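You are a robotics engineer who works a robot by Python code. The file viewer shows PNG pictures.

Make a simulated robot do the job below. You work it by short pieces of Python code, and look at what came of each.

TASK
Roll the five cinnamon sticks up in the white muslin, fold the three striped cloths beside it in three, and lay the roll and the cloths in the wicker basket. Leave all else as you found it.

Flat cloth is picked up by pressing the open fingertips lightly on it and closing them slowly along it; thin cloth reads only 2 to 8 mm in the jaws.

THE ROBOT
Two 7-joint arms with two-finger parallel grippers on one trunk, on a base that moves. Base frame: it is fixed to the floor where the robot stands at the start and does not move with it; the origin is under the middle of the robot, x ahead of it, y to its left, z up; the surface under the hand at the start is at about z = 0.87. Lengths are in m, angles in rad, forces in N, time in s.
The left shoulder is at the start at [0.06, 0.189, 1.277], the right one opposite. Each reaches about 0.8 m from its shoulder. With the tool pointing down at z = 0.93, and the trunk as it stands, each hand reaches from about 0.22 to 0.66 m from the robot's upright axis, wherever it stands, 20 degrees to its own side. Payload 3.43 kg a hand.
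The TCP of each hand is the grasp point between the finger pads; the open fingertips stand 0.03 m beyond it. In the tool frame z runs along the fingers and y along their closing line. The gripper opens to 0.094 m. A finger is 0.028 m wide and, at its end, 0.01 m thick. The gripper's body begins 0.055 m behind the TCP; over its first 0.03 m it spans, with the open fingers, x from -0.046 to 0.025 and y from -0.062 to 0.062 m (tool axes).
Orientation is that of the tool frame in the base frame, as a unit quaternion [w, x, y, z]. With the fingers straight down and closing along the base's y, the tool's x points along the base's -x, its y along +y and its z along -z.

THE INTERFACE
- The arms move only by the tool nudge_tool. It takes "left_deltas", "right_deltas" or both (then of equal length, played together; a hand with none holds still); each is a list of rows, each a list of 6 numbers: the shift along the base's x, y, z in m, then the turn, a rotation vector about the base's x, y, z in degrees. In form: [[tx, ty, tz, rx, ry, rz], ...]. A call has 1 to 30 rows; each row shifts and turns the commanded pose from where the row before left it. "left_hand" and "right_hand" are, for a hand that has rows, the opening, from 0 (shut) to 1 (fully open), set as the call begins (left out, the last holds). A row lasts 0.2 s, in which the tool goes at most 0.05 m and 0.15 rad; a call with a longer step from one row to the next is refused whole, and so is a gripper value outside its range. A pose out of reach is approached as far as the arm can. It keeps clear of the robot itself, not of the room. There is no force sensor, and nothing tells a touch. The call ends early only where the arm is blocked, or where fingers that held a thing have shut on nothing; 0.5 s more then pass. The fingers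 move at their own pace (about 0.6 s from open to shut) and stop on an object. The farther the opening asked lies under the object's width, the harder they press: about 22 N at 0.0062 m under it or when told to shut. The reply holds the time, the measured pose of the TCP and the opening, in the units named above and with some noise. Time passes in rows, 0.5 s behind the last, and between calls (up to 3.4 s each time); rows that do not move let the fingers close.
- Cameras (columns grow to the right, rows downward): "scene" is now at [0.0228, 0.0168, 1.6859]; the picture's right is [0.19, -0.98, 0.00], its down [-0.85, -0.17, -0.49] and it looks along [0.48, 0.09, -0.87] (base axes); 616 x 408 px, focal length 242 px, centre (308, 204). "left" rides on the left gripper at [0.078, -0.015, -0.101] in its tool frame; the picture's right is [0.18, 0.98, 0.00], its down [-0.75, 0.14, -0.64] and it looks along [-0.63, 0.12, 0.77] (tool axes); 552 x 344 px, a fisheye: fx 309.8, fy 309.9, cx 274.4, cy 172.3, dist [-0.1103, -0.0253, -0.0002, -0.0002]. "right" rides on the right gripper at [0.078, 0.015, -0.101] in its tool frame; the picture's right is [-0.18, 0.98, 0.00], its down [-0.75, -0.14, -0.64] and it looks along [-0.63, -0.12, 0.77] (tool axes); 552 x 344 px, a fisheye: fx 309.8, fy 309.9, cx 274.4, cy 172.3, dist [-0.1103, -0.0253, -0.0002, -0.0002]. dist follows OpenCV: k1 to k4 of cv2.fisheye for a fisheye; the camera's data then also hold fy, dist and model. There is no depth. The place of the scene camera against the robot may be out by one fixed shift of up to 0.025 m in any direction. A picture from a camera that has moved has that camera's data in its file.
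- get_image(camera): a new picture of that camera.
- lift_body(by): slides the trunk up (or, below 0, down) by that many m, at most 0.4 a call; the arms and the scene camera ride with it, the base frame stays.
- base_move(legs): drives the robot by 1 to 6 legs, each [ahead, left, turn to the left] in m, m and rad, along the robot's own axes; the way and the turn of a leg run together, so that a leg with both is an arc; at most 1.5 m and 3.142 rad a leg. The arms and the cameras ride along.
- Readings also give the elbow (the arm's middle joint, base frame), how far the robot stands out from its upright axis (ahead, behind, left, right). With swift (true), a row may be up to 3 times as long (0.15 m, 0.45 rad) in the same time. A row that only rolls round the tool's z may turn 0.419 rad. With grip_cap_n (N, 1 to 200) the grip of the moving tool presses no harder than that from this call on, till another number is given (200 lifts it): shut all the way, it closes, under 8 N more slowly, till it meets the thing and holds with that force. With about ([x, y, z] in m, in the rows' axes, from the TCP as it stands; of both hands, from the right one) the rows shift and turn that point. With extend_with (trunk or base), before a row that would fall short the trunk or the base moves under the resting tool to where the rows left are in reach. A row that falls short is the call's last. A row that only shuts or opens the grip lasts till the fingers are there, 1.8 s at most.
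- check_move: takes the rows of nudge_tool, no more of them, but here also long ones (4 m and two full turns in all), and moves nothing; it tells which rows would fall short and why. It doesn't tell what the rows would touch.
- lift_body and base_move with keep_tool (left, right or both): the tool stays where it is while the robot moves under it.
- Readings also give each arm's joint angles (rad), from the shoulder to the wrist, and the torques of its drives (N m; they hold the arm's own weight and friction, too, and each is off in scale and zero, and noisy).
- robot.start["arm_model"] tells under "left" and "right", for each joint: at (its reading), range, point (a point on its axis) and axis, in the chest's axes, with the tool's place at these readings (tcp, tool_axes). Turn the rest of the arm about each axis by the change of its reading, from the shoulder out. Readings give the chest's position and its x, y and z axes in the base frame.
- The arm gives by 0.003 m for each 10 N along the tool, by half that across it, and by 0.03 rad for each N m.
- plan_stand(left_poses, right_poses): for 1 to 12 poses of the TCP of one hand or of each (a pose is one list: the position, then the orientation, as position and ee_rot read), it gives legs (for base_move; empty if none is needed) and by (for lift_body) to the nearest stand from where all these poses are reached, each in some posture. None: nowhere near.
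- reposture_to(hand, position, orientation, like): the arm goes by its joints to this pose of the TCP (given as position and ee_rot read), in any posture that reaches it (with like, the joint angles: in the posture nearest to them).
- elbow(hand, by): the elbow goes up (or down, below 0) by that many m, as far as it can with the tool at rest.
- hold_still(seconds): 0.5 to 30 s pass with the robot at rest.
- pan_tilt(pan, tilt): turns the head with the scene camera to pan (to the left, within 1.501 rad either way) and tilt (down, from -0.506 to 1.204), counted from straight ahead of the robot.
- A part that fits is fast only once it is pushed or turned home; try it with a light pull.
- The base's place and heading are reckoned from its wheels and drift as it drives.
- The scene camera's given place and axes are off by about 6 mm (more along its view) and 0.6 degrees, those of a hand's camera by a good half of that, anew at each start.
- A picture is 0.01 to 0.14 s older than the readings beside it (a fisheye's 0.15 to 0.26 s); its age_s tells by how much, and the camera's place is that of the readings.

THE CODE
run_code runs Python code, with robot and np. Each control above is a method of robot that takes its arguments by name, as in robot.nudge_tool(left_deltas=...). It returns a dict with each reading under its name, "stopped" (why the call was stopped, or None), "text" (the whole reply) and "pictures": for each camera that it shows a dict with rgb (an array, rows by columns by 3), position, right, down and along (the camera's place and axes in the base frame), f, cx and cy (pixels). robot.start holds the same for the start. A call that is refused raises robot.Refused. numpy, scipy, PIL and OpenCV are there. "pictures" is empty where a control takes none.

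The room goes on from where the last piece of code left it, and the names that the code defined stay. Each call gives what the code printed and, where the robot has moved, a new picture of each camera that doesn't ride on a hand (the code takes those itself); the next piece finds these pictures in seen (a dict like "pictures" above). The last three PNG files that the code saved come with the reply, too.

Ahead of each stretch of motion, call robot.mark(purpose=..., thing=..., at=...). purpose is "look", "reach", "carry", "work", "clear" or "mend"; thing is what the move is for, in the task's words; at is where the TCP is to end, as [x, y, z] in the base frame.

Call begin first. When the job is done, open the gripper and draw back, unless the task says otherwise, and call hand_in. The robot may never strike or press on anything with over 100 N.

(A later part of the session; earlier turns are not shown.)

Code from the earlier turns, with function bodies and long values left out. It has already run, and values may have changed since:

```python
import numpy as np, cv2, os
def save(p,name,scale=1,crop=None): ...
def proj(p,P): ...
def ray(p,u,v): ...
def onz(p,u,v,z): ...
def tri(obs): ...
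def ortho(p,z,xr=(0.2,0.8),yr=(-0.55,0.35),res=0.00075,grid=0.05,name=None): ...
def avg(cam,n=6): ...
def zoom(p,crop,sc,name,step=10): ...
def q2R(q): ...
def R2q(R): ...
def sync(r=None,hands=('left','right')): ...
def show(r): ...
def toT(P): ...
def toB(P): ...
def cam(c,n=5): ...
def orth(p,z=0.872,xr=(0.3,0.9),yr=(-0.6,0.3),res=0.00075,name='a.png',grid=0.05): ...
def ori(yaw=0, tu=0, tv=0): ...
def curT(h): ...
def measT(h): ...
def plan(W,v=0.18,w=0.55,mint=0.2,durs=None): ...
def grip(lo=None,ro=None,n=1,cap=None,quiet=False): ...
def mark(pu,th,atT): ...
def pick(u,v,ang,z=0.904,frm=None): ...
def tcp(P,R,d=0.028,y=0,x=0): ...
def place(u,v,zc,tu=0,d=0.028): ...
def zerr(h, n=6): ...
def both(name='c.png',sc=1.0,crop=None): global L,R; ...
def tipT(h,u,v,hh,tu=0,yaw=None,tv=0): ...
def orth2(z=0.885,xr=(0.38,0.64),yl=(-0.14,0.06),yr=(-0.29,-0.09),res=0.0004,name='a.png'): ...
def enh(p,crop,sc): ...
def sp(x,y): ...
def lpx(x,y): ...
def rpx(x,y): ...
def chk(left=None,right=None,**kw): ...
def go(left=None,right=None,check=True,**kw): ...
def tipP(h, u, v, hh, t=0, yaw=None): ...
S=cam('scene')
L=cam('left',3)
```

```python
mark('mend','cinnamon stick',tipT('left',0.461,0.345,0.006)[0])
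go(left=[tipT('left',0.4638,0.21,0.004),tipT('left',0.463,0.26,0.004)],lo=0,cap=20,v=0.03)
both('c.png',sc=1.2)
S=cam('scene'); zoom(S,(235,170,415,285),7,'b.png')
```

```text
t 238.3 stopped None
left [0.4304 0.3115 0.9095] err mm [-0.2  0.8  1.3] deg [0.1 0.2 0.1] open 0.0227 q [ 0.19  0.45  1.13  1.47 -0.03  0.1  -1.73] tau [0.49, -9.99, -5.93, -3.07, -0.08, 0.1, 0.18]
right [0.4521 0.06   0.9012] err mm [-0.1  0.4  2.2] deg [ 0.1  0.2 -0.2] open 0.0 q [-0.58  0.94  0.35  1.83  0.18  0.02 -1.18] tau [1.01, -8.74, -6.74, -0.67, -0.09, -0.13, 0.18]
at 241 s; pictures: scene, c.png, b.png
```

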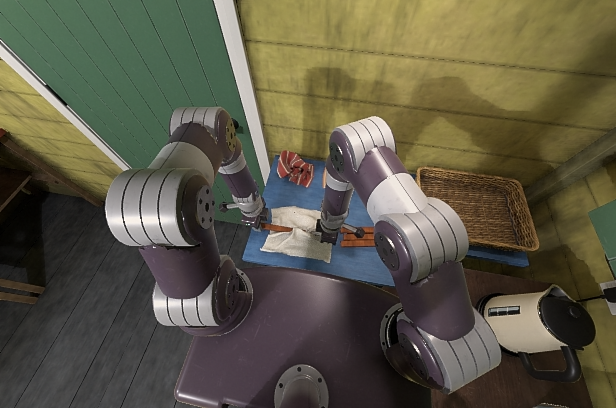

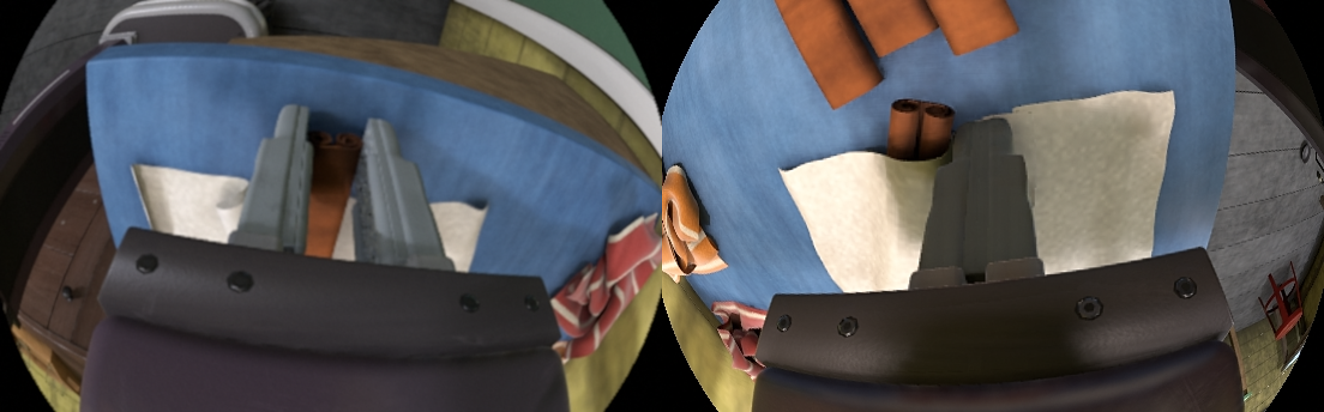

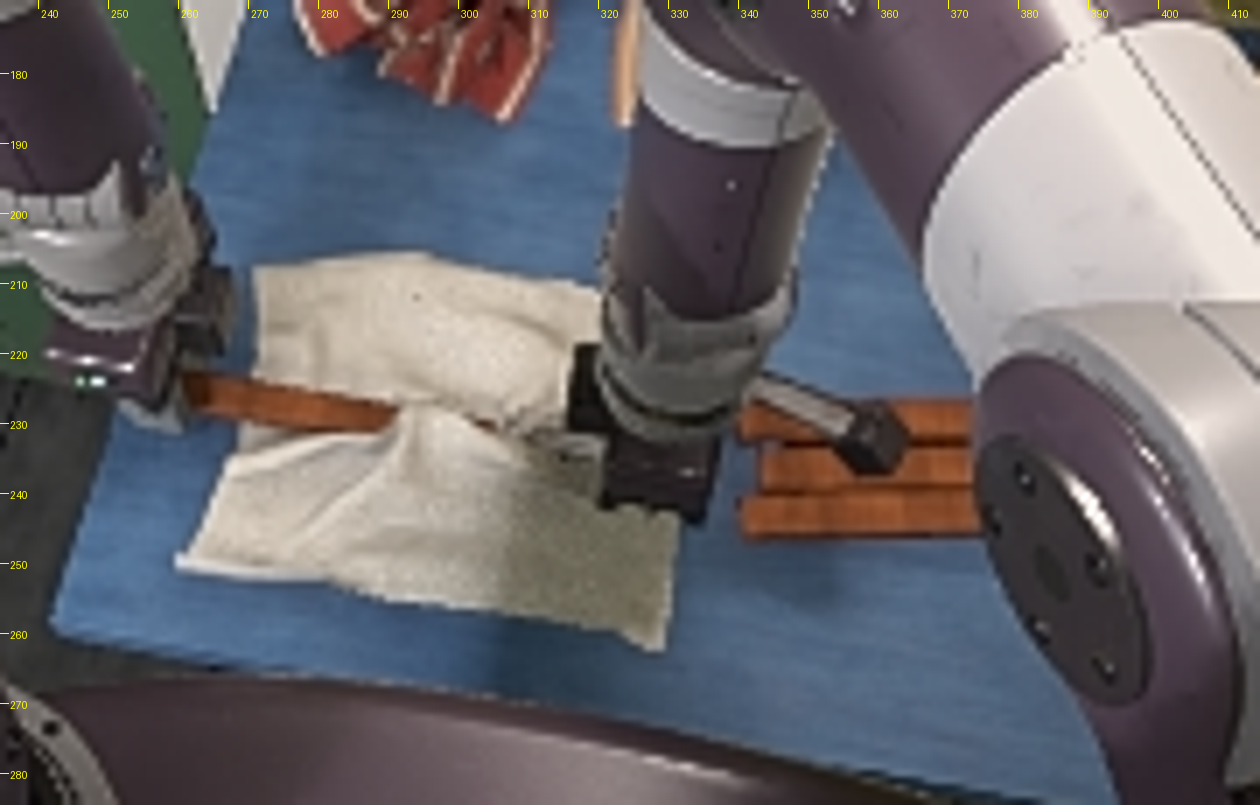

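```python
go(left=[tipT('left',0.4615,0.345,0.005)],v=0.035)
both('c.png',sc=1.2)
S=cam('scene'); zoom(S,(215,170,415,285),6,'b.png')
```

```text
t 247.0 stopped None
left [0.4192 0.3959 0.9104] err mm [-0.3  0.9  1.2] deg [-0.1  0.1  0.1] open 0.0227 q [ 0.47  0.51  1.06  1.42 -0.    0.15 -2.02] tau [-0.16, -10.33, -6.41, -3.5, -0.09, 0.05, 0.18]
right [0.4521 0.0601 0.9012] err mm [-0.1  0.5  2.2] deg [ 0.1  0.2 -0.2] open 0.0 q [-0.58  0.94  0.35  1.83  0.18  0.02 -1.18] tau [0.17, -8.77, -6.33, -0.59, -0.07, -0.07, 0.11]
at 247 s; pictures: scene, c.png, b.png
```

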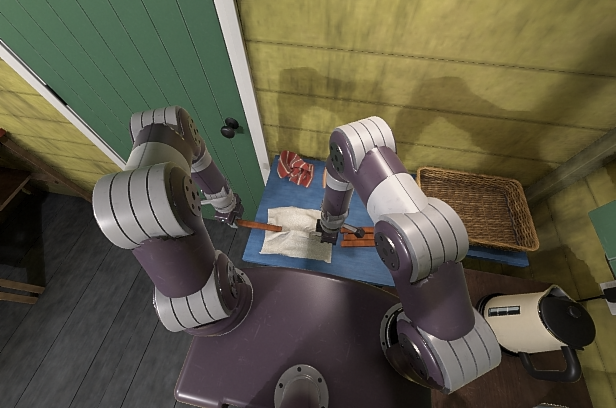

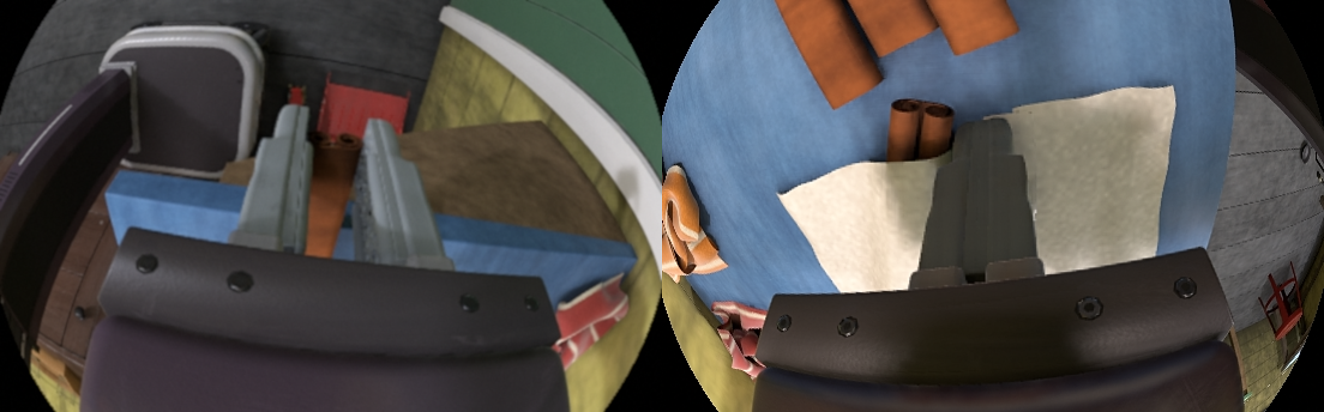

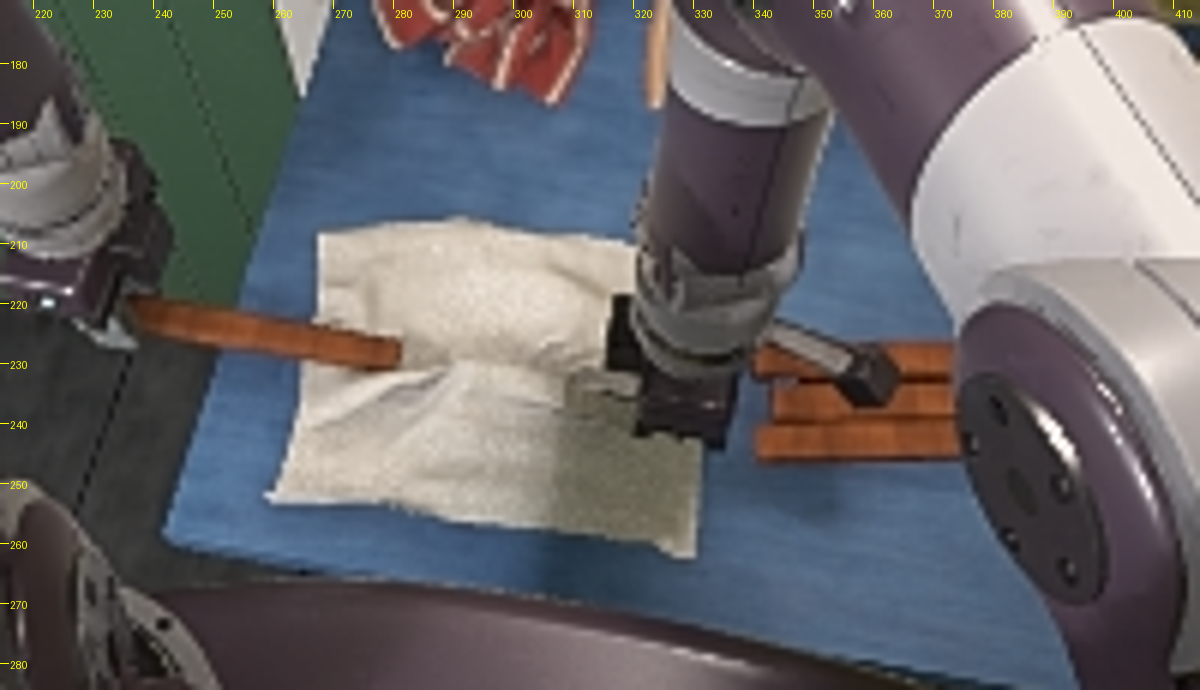

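```python
mark('mend','cinnamon stick',tipT('right',0.48,-0.01,0.002)[0])
go(left=[tipT('left',0.455,0.345,0.04),tipT('left',0.43,0.33,0.06)],right=[tipT('right',0.457,0.006,0.025),tipT('right',0.48,-0.02,0.045,yaw=66)],v=0.08,quiet=True)
grip(ro=0.038,n=1,quiet=True)
R=cam('right'); save(R,'b.png',2); orth(R,z=0.88,xr=(0.42,0.58),yr=(-0.09,0.09),res=0.00025,name='a.png',grid=0.02)
S=cam('scene'); orth(S,z=0.882,xr=(0.33,0.65),yr=(-0.28,0.3),res=0.0005,name='c.png')
```

```text
at 249 s; pictures: scene, b.png, a.png, c.png
```

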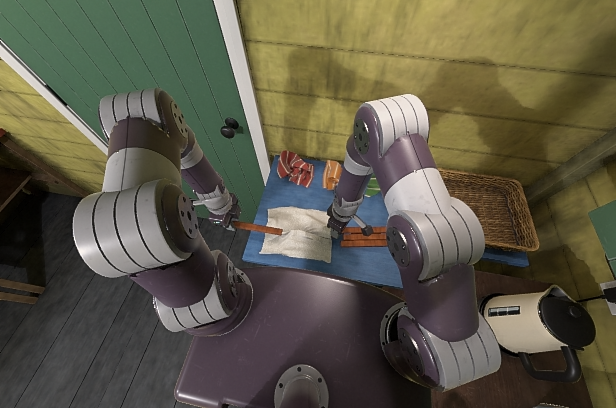

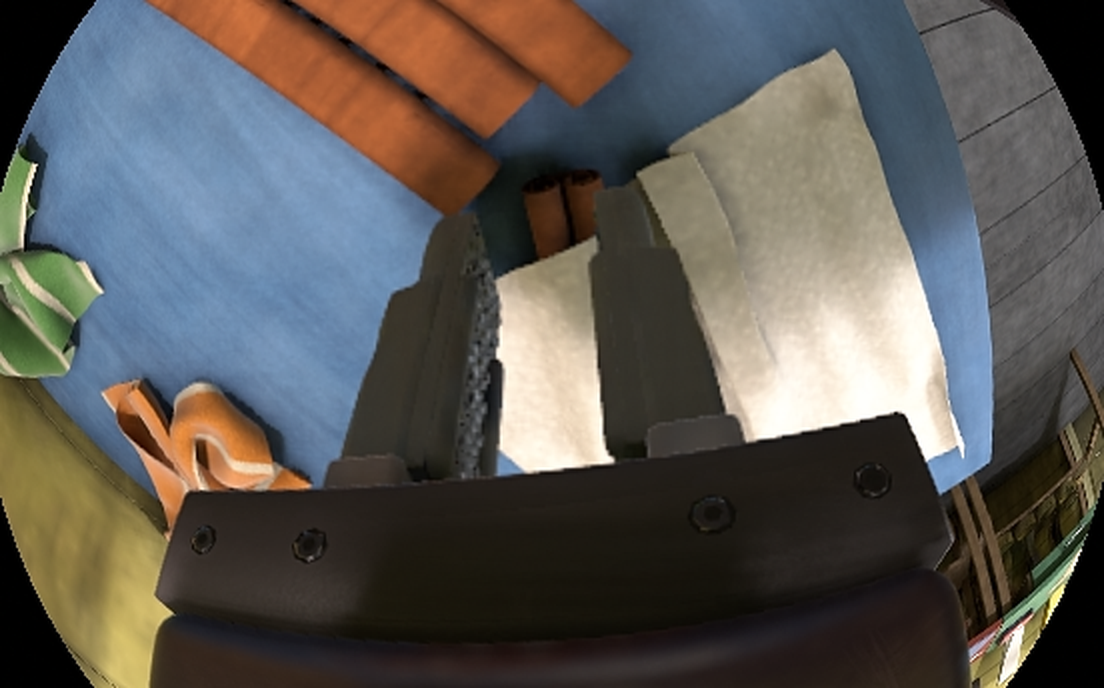

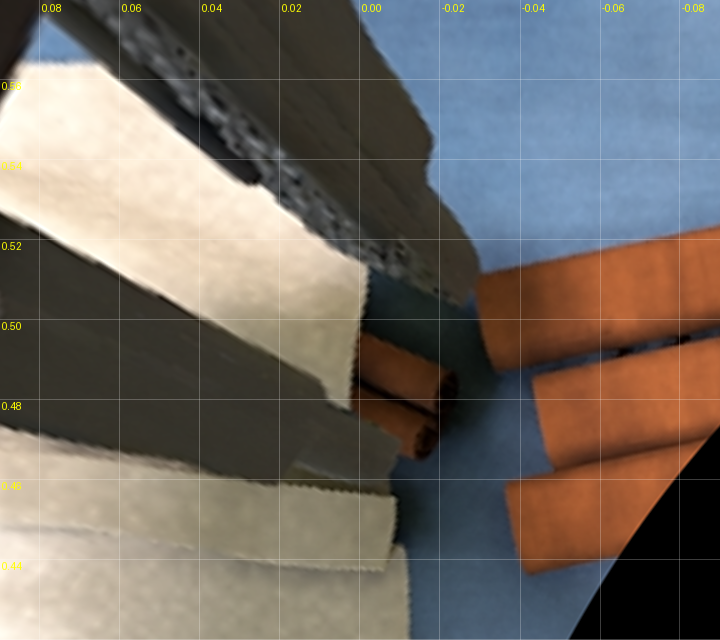

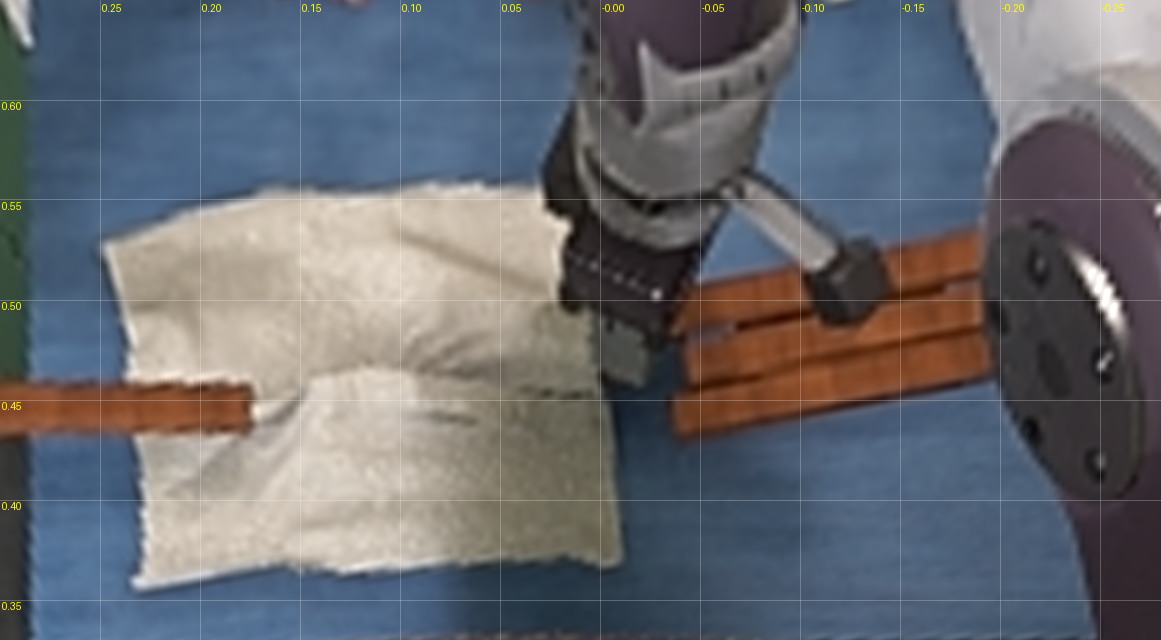

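```python
e=np.array([0.477,-0.020]); d=np.array([0.43,0.903])
pa=e+0.017*d; pb=e+0.002*d
go(right=[tipT('right',*pa,0.025,yaw=64.5),tipT('right',*pa,0.003,yaw=64.5),tipT('right',*pb,0.002,yaw=64.5)],ro=0.034,v=[0.06,0.04,0.03],quiet=True)
print(zerr('right',3))
R=cam('right',3); zoom(R,(170,40,370,200),4,'a.png')
r=grip(ro=0,cap=20,n=1)
R=cam('right',3); zoom(R,(170,40,370,200),4,'b.png')
```

```text
[1.8 1.  0.5]
t 252.2 stopped None
left [0.3895 0.3776 0.9654] err mm [-0.4  1.   1.2] deg [-0.1  0.1  0.1] open 0.0227 q [ 0.47  0.25  1.08  1.66 -0.    0.15 -2.02] tau [-0.19, -8.51, -6.51, -3.14, -0.05, 0.07, 0.15]
right [0.4766 0.0359 0.9029] err mm [-0.2 -0.1 -0.3] deg [0.1 0.5 0. ] open 0.0229 q [-0.48  0.99  0.26  1.86  0.12  0.03 -0.78] tau [0.3, -11.6, -8.15, -0.78, 0.02, -0.04, 0.19]
at 252 s; pictures: scene, a.png, b.png
```

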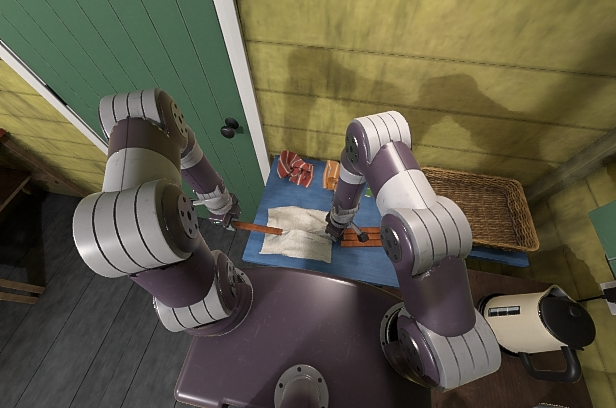

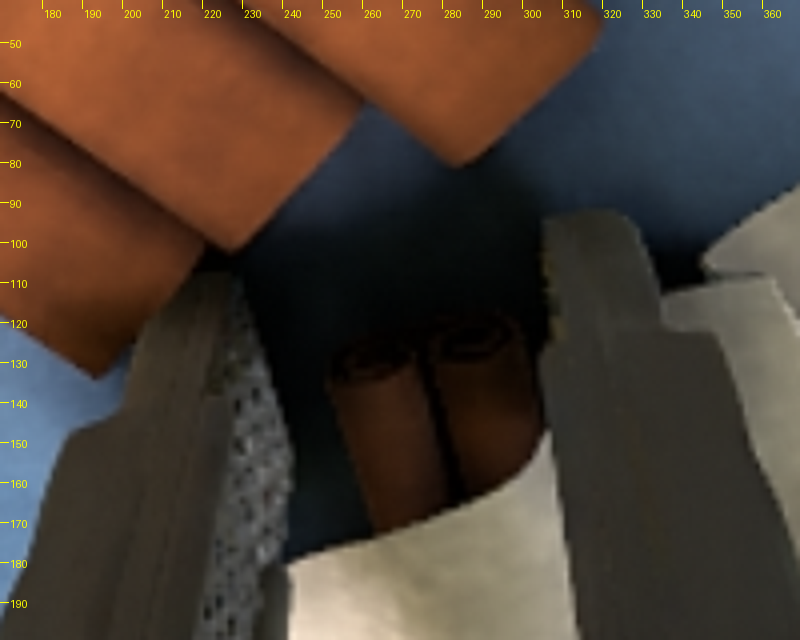

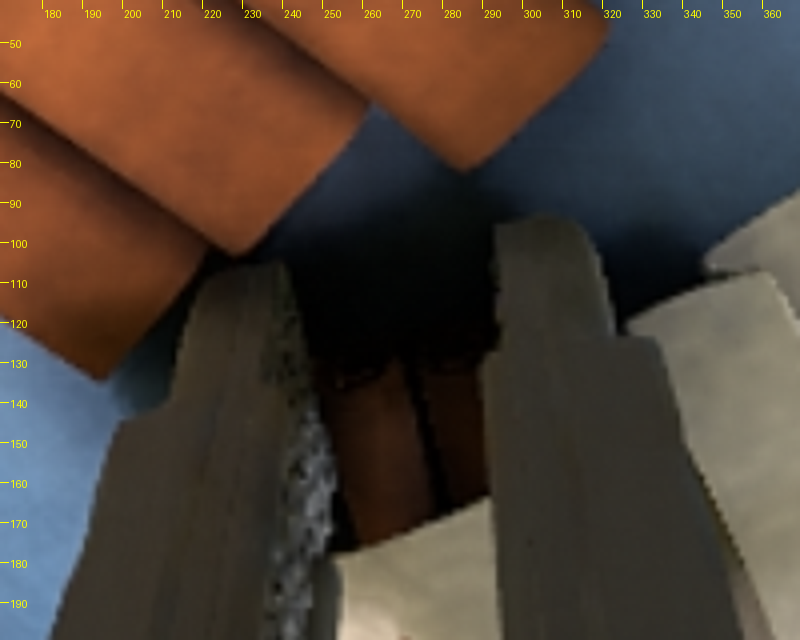

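```python
pc=pb-0.06*d
mark('mend','cinnamon stick',tipT('right',*(pb-0.17*d),0.018)[0])
go(right=[tipT('right',*pb,0.018,yaw=64.5),tipT('right',*pc,0.018,yaw=64.5)],v=0.04)
R=cam('right',3); save(R,'a.png',2)
S=cam('scene'); orth(S,z=0.882,xr=(0.33,0.65),yr=(-0.28,0.3),res=0.0005,name='c.png')
```

```text
t 254.6 stopped None
left [0.3895 0.3774 0.9655] err mm [-0.4  0.8  1.3] deg [-0.1  0.1  0.1] open 0.0227 q [ 0.47  0.25  1.08  1.66 -0.    0.15 -2.02] tau [0.16, -8.38, -6.72, -3.17, -0.14, 0.04, 0.21]
right [ 0.457  -0.0213  0.9192] err mm [-0.3 -0.6  0. ] deg [0.1 0.5 0. ] open 0.0229 q [-0.35  0.86  0.37  2.   -0.04 -0.09 -0.74] tau [0.11, -11.12, -6.85, -0.59, 0.0, 0.07, 0.15]
at 255 s; pictures: scene, a.png, c.png
```

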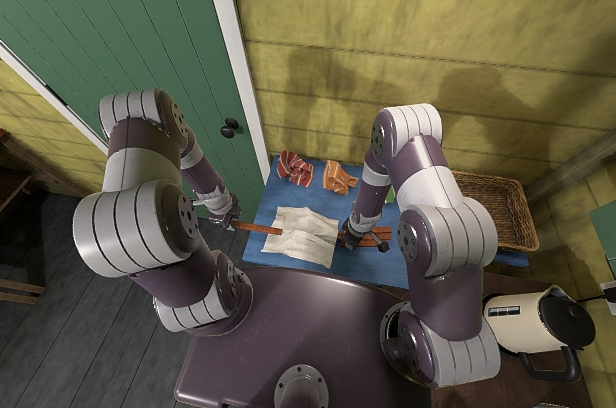

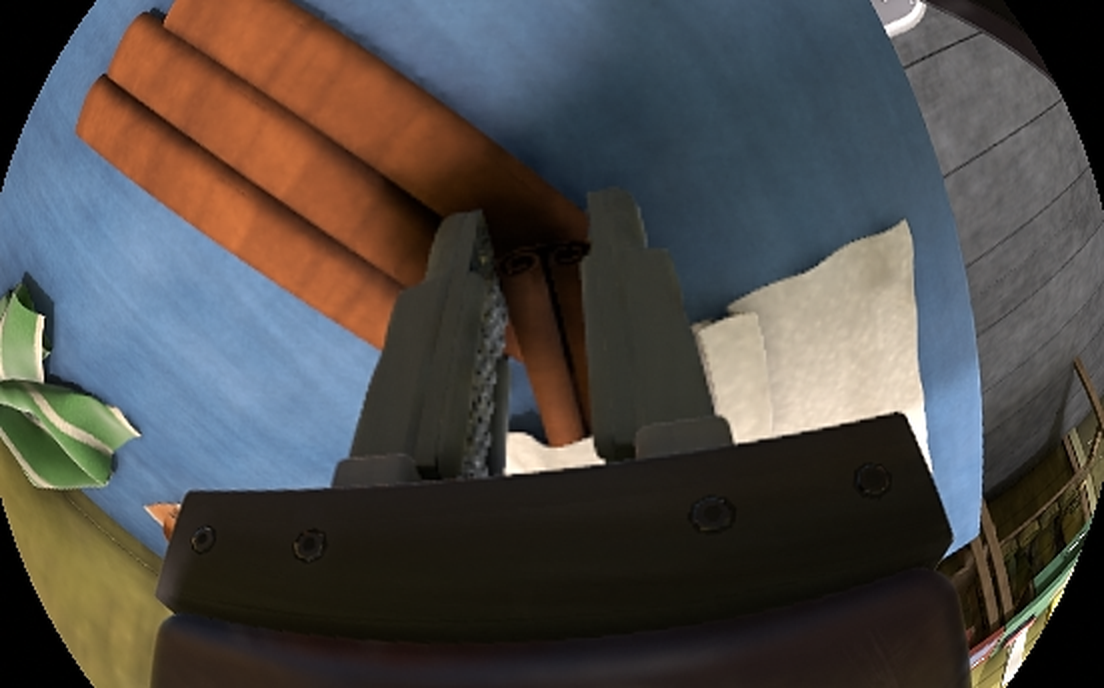

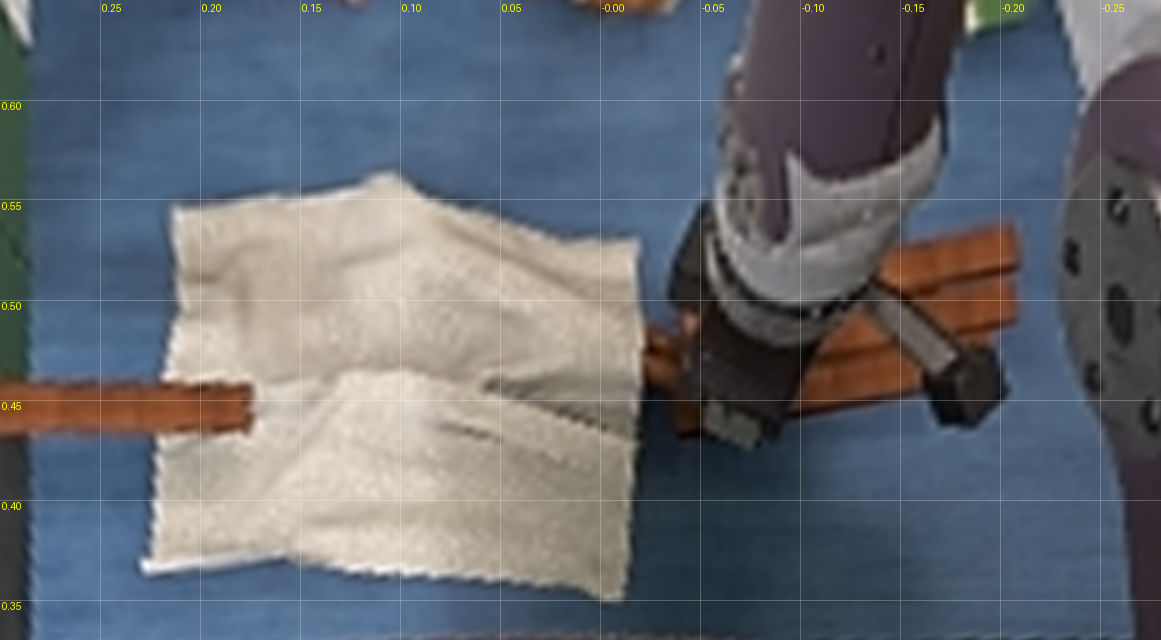

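```python
pd=pb-0.175*d
go(right=[tipT('right',*(pb-0.12*d),0.018,yaw=64.5),tipT('right',pd[0]+0.01,pd[1]-0.015,0.02,yaw=66)],v=0.07)
R=cam('right',3); save(R,'a.png',2)
S=cam('scene'); orth(S,z=0.882,xr=(0.33,0.65),yr=(-0.28,0.3),res=0.0005,name='c.png')
```

```text
t 257.1 stopped None
left [0.3895 0.3768 0.9656] err mm [-0.4  0.2  1.4] deg [-0.1  0.1  0.1] open 0.0227 q [ 0.47  0.27  1.08  1.65 -0.01  0.14 -2.02] tau [-0.06, -8.86, -6.47, -3.23, -0.07, 0.04, 0.17]
right [ 0.4311 -0.1444  0.9208] err mm [-0.5 -1.1 -0.4] deg [ 0.1  0.4 -0.1] open 0.0229 q [ 0.09  0.84  0.46  2.13 -0.01 -0.29 -1.24] tau [-0.48, -9.32, -5.91, 0.9, 0.03, 0.01, 0.09]
at 257 s; pictures: scene, a.png, c.png
```

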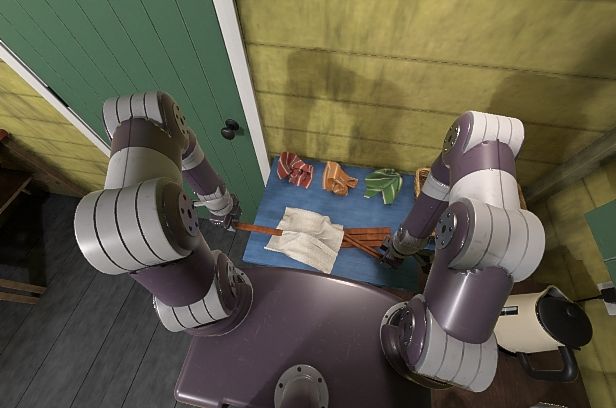

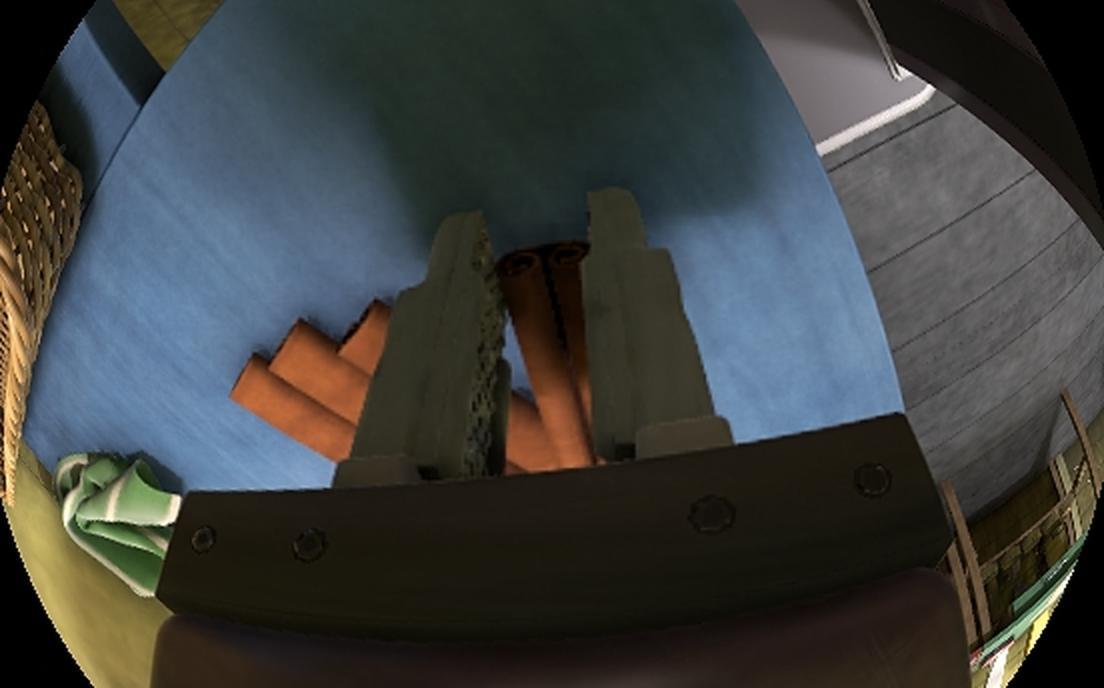

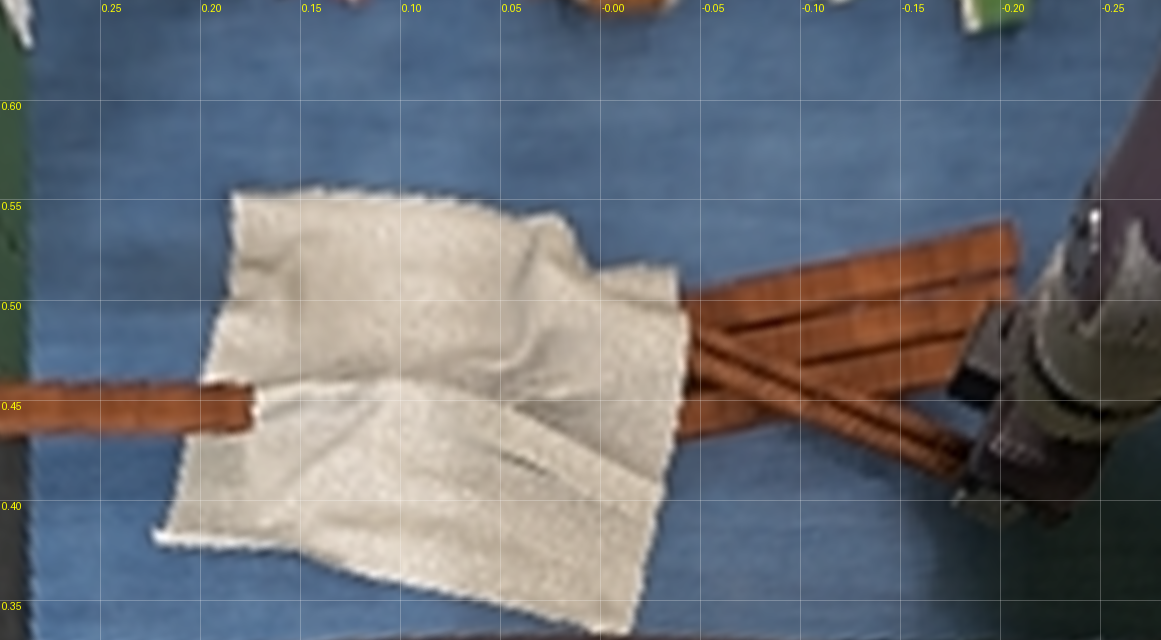

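```python
mark('mend','cinnamon stick',tipT('right',0.585,-0.24,0.0025)[0])
go(right=[tipT('right',0.402,-0.222,0.022,yaw=66),tipT('right',0.43,-0.245,0.05,yaw=70),tipT('right',0.56,-0.243,0.05,yaw=88),tipT('right',0.585,-0.24,0.02,yaw=90),tipT('right',0.585,-0.24,0.0028,yaw=90)],v=[0.06,0.08,0.14,0.08,0.04],quiet=True)
print(zerr('right',3))
grip(ro=0.036,n=1,quiet=True)
go(right=[tipT('right',0.58,-0.24,0.05),tipT('right',0.50,-0.30,0.13),tipT('right',0.47,-0.31,0.14)],left=[tipT('left',0.47,0.25,0.07),tipT('left',0.57,-0.03,0.06),tipT('left',0.585,-0.072,0.035)],v=[0.15,0.2,0.1])
both('b.png',sc=1.2)
orth(L,z=0.886,xr=(0.42,0.64),yr=(-0.26,0.0),res=0.0003,name='a.png',grid=0.02)
S=cam('scene'); orth(S,z=0.882,xr=(0.33,0.65),yr=(-0.28,0.3),res=0.0005,name='c.png')
```

```text
[1.4 0.1 0.6]
t 264.9 stopped None
left [ 0.5888 -0.005   0.9406] err mm [-0.6  0.3  1.4] deg [0.1 0.2 0.1] open 0.0227 q [-0.59  0.98  0.59  0.88  0.    0.69 -0.97] tau [0.0, -14.79, -9.13, -5.67, -0.05, 0.17, 0.18]
right [ 0.5011 -0.2564  1.0409] err mm [-1.  -1.6 -0.3] deg [ 0.2  0.3 -0.2] open 0.0358 q [ 0.44  0.55  0.27  2.08  0.01  0.25 -2.03] tau [0.43, -9.72, -8.32, -2.15, 0.04, 0.05, 0.09]
at 265 s; pictures: scene, b.png, a.png, c.png
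```

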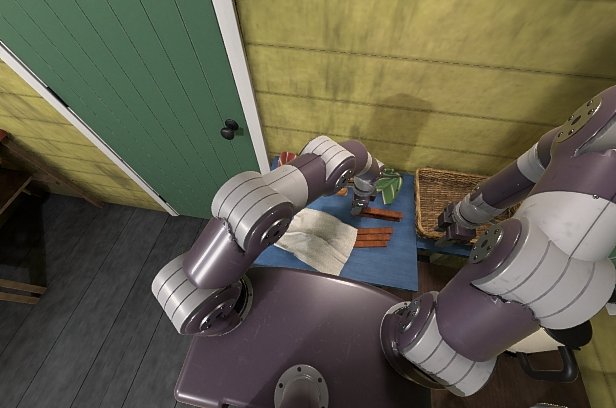

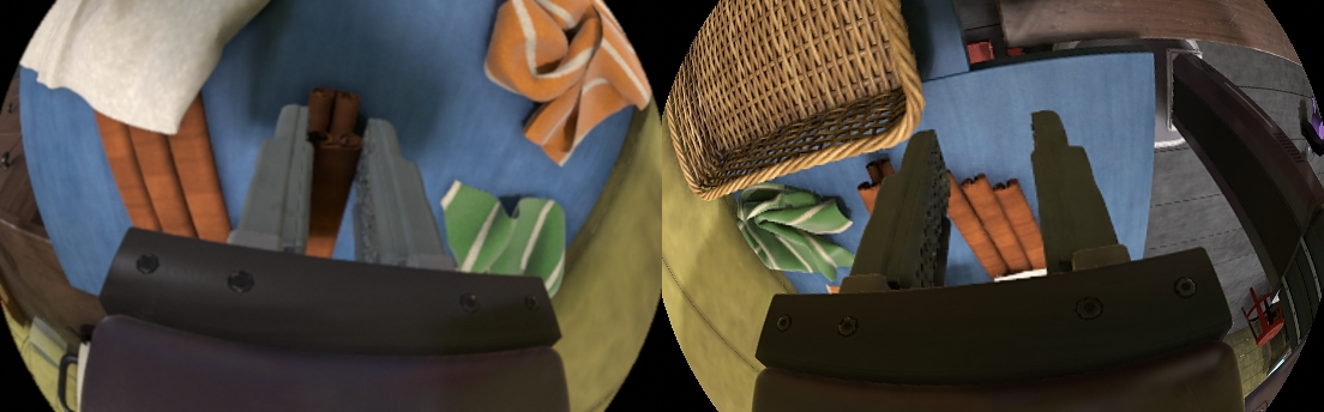

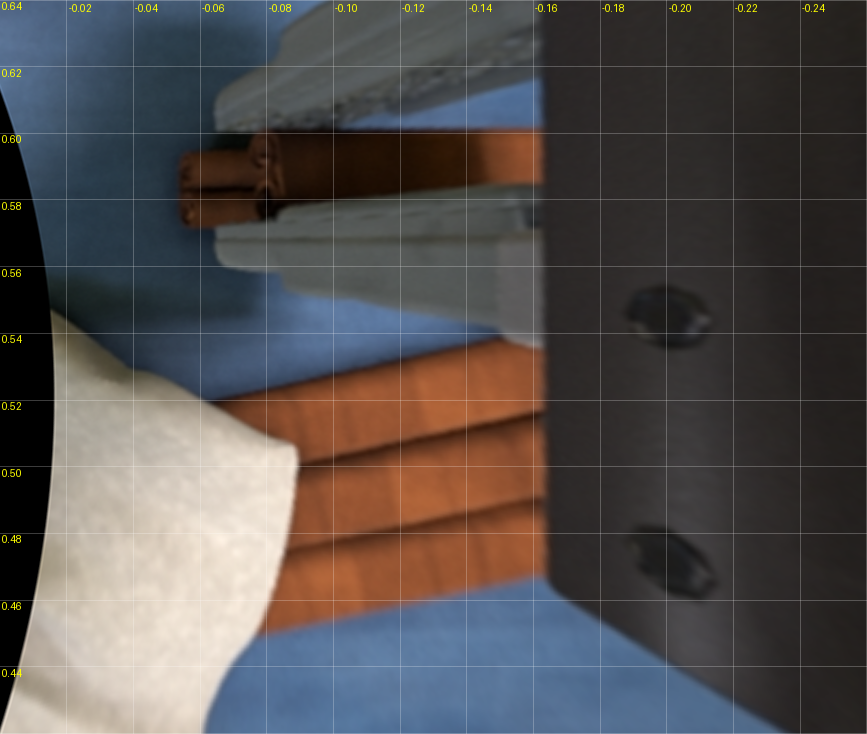

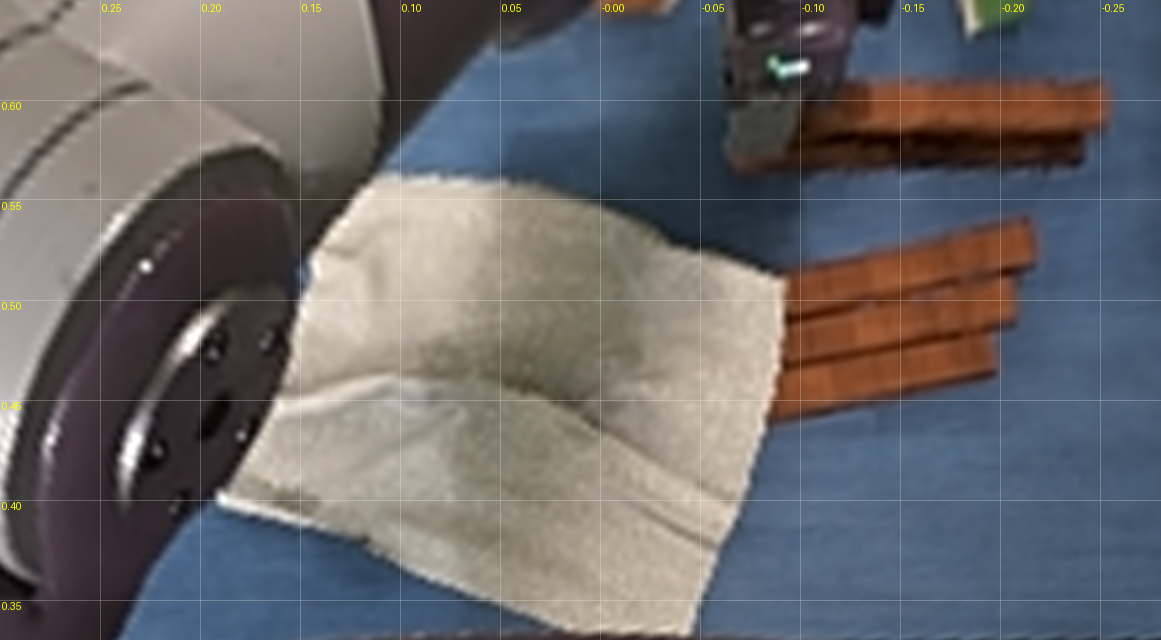

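```python
mark('mend','cinnamon stick',tipT('left',0.5835,-0.064,0.0148)[0])
go(left=[tipT('left',0.5838,-0.064,0.024),tipT('left',0.5838,-0.064,0.0138)],v=[0.05,0.03],quiet=True)
print(zerr('left',3))
grip(lo=0.034,n=1,quiet=True)
mark('mend','white muslin',tipT('left',0.55,0.10,0.0)[0])
go(left=[tipT('left',0.583,-0.06,0.05),tipT('left',0.56,0.08,0.06),tipT('left',0.548,0.11,0.05,yaw=-100)],right=[None,tipT('right',0.49,-0.17,0.09),tipT('right',0.505,-0.085,0.06,yaw=72)],v=[0.1,0.18,0.12])
both('b.png',sc=1.2)
orth2(z=0.875,xr=(0.33,0.62),yl=(-0.02,0.22),yr=(-0.15,0.09),res=0.00037)
S=cam('scene'); orth(S,z=0.876,xr=(0.31,0.65),yr=(-0.28,0.3),res=0.0005,name='c.png')
```

```text
[-1.   1.2  1.3]
t 269.8 stopped None
left [0.5315 0.1726 0.9561] err mm [-0.5  1.3  1.9] deg [-0.3  0.2  0.3] open 0.0337 q [-0.24  0.54  0.91  1.31  0.01  0.39 -1.5 ] tau [0.09, -11.75, -7.67, -4.13, -0.06, 0.09, 0.17]
right [ 0.5104 -0.0278  0.961 ] err mm [-1.  -0.5 -0.2] deg [ 0.3  0.2 -0.1] open 0.0358 q [-0.26  0.78  0.31  1.92  0.04  0.12 -1.04] tau [0.29, -11.16, -8.39, -1.43, 0.08, 0.02, 0.09]
at 270 s; pictures: scene, b.png, a.png, c.png
```

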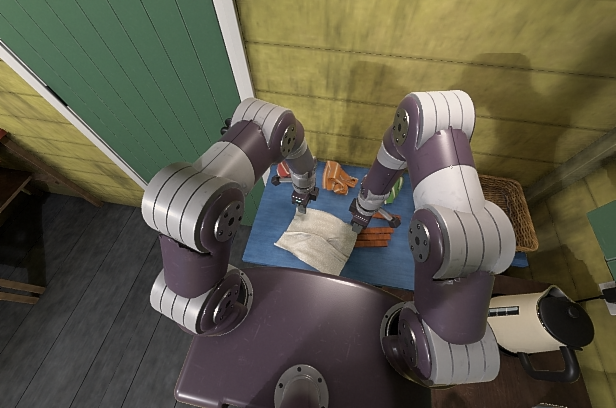

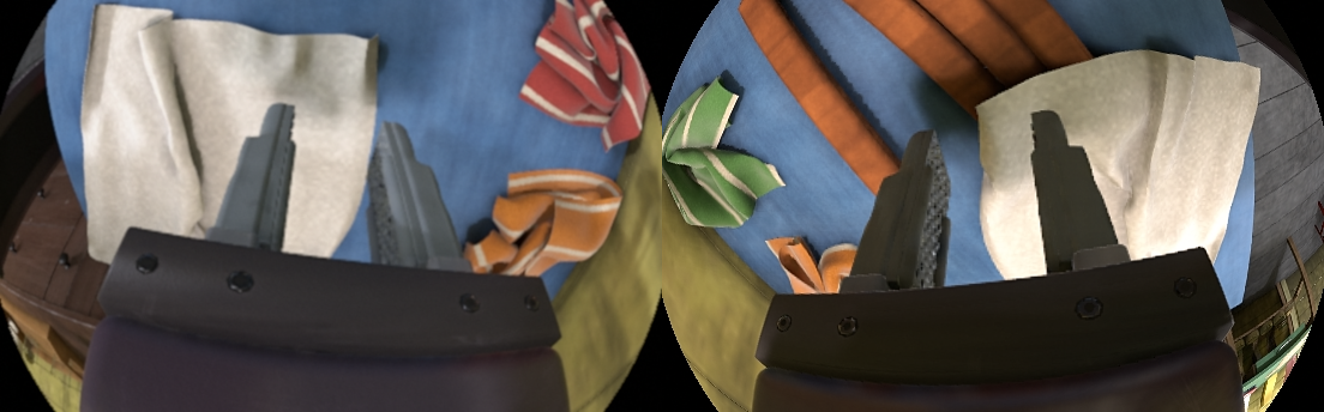

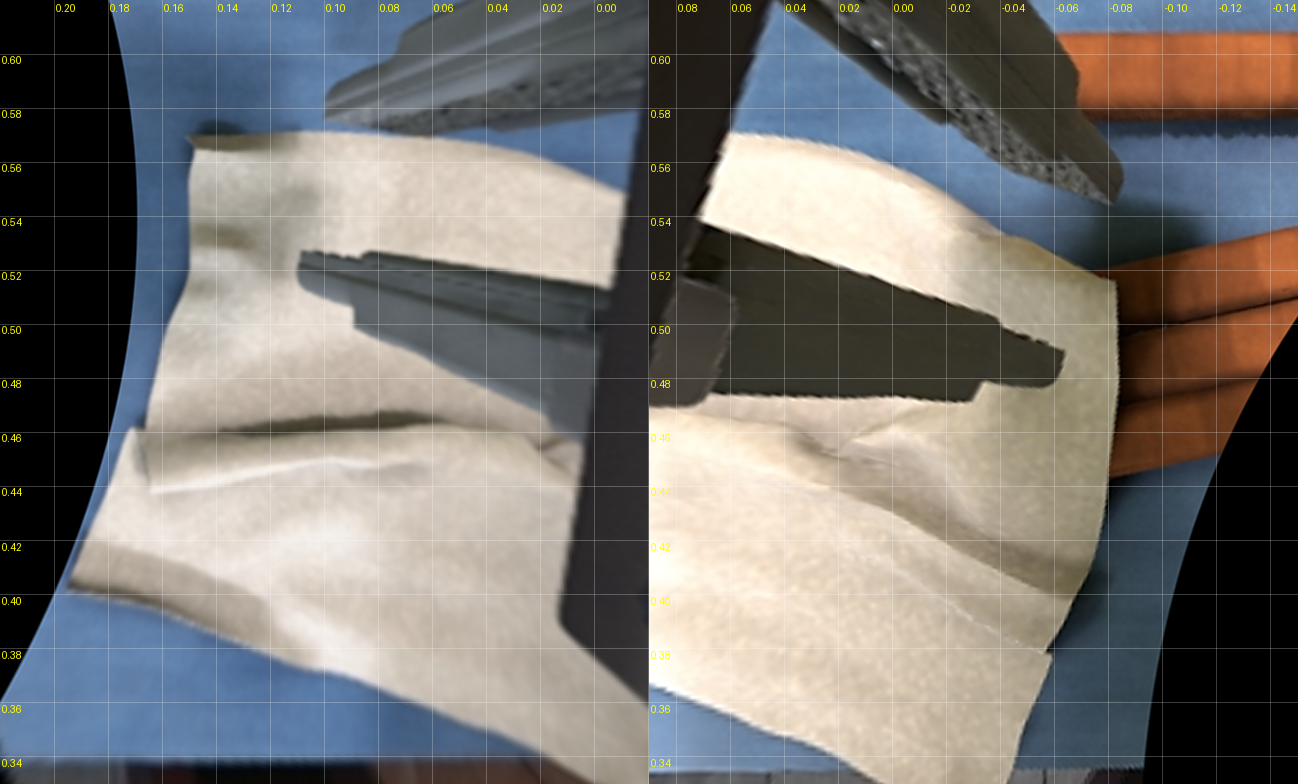

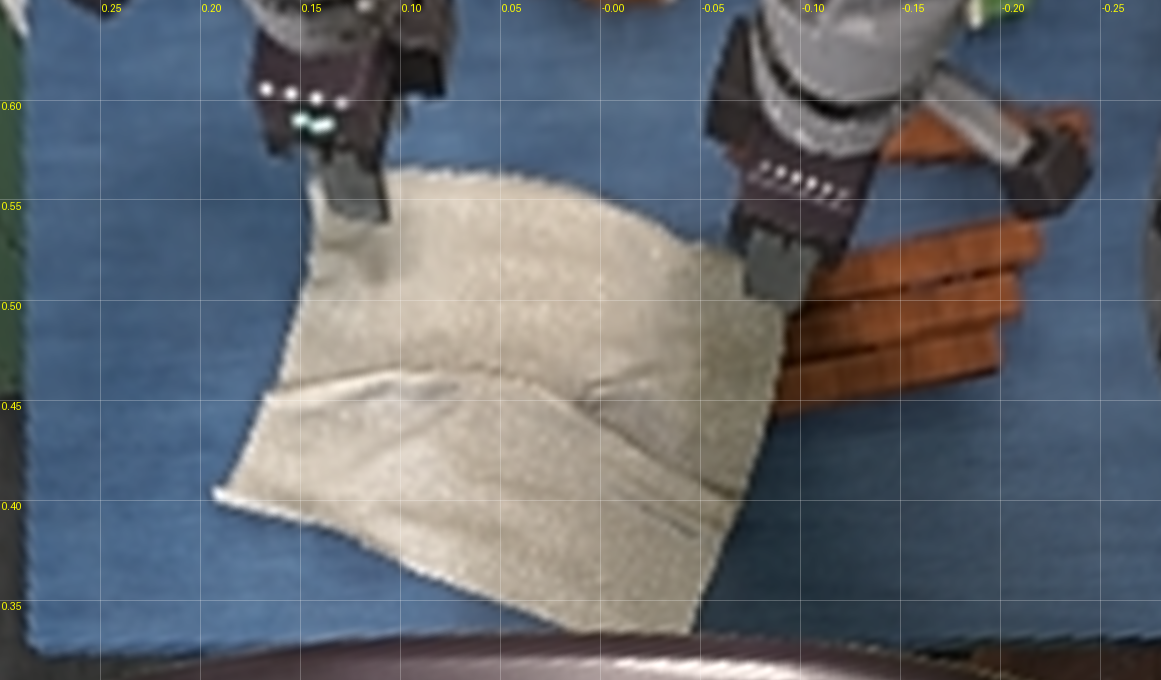

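```python
def press_to(h,mk,h0=-0.0008,need=1.0,free=None,maxn=3):
    # mk(h)->pose ; lower until the reading stands 'need' mm above what it does in free air
    hh=h0
    for i in range(maxn):
        e=zerr(h,4)[2]-free
        if e>=need*0.6: break
        hh-=0.001*min(1.6,max(0.8,need+0.3-e)); go(**{h:[mk(hh)]},durs=[0.2],quiet=True)
    print(h,'h',round(hh,4),'excess',round(zerr(h,4)[2]-free,1)); return hh
fl=zerr('left',5)[2]; print('free',fl)
mk=lambda hh:tipT('left',0.561,0.131,hh,tu=-0.7,yaw=-91)
go(left=[mk(0.012),mk(-0.002)],lo=0.030,v=[0.1,0.03],quiet=True)
hh=press_to('left',mk,-0.002,1.2,fl-0.3)
L=cam('left',3); zoom(L,(180,40,380,200),4,'a.png')
go(left=[tipT('left',0.549,0.131,hh,tu=-0.7,yaw=-91)],lo=0,cap=7,durs=[1.4])
```

```text
free 1.9
left h -0.002 excess 0.9
t 273.1 stopped None
left [0.5307 0.193  0.9047] err mm [-0.3  0.7  2.5] deg [0.  0.3 0.3] open 0.0031 q [-0.19  0.7   0.91  1.21  0.    0.34 -1.39] tau [-0.4, -10.31, -6.21, -3.49, 0.0, 0.14, 0.21]
right [ 0.5101 -0.0279  0.9611] err mm [-1.3 -0.6 -0.1] deg [ 0.2  0.1 -0.1] open 0.0358 q [-0.26  0.78  0.31  1.92  0.04  0.12 -1.04] tau [0.53, -10.89, -8.23, -1.35, -0.04, 0.0, 0.14]
at 273 s; pictures: scene, a.png
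```

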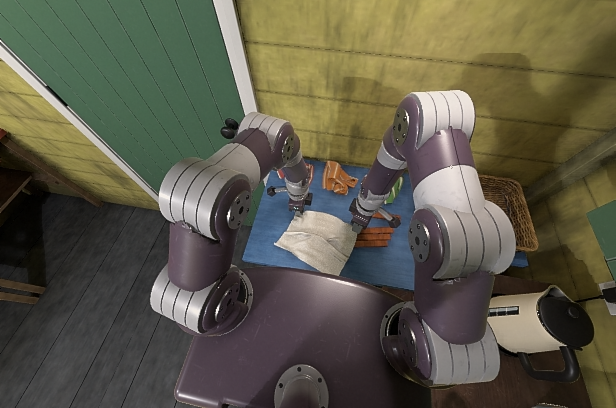

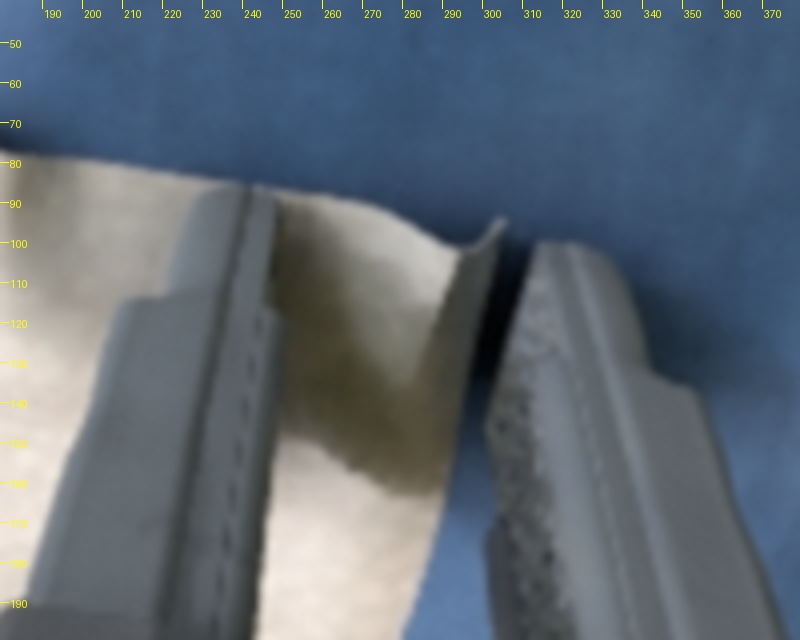

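```python
go(left=[tipT('left',0.552,0.15,0.008),tipT('left',0.565,0.24,0.008)],right=[tipT('right',0.51,-0.07,0.06,yaw=75),tipT('right',0.545,0.025,0.05,yaw=88)],lo=0,cap=15,ro=0.03,v=[0.06,0.09])
both('b.png',sc=1.2)
orth(R,z=0.872,xr=(0.46,0.62),yr=(-0.05,0.13),res=0.00025,name='a.png',grid=0.02)
S=cam('scene'); orth(S,z=0.876,xr=(0.31,0.65),yr=(-0.28,0.3),res=0.0005,name='c.png')
```

```text
t 275.8 stopped None
left [0.5332 0.3043 0.9133] err mm [-1.   1.9  1.1] deg [-0.1  0.1  0.1] open 0.002 q [ 0.1   0.69  0.89  1.21 -0.    0.34 -1.66] tau [0.12, -12.53, -7.31, -3.97, -0.07, 0.04, 0.19]
right [0.538  0.0856 0.9514] err mm [-0.7 -0.9  0.2] deg [ 0.1  0.3 -0.4] open 0.0299 q [-0.49  0.95  0.21  1.63  0.01  0.35 -1.06] tau [0.48, -13.46, -9.54, -2.23, 0.06, -0.01, 0.11]
at 276 s; pictures: scene, b.png, a.png, c.png
```

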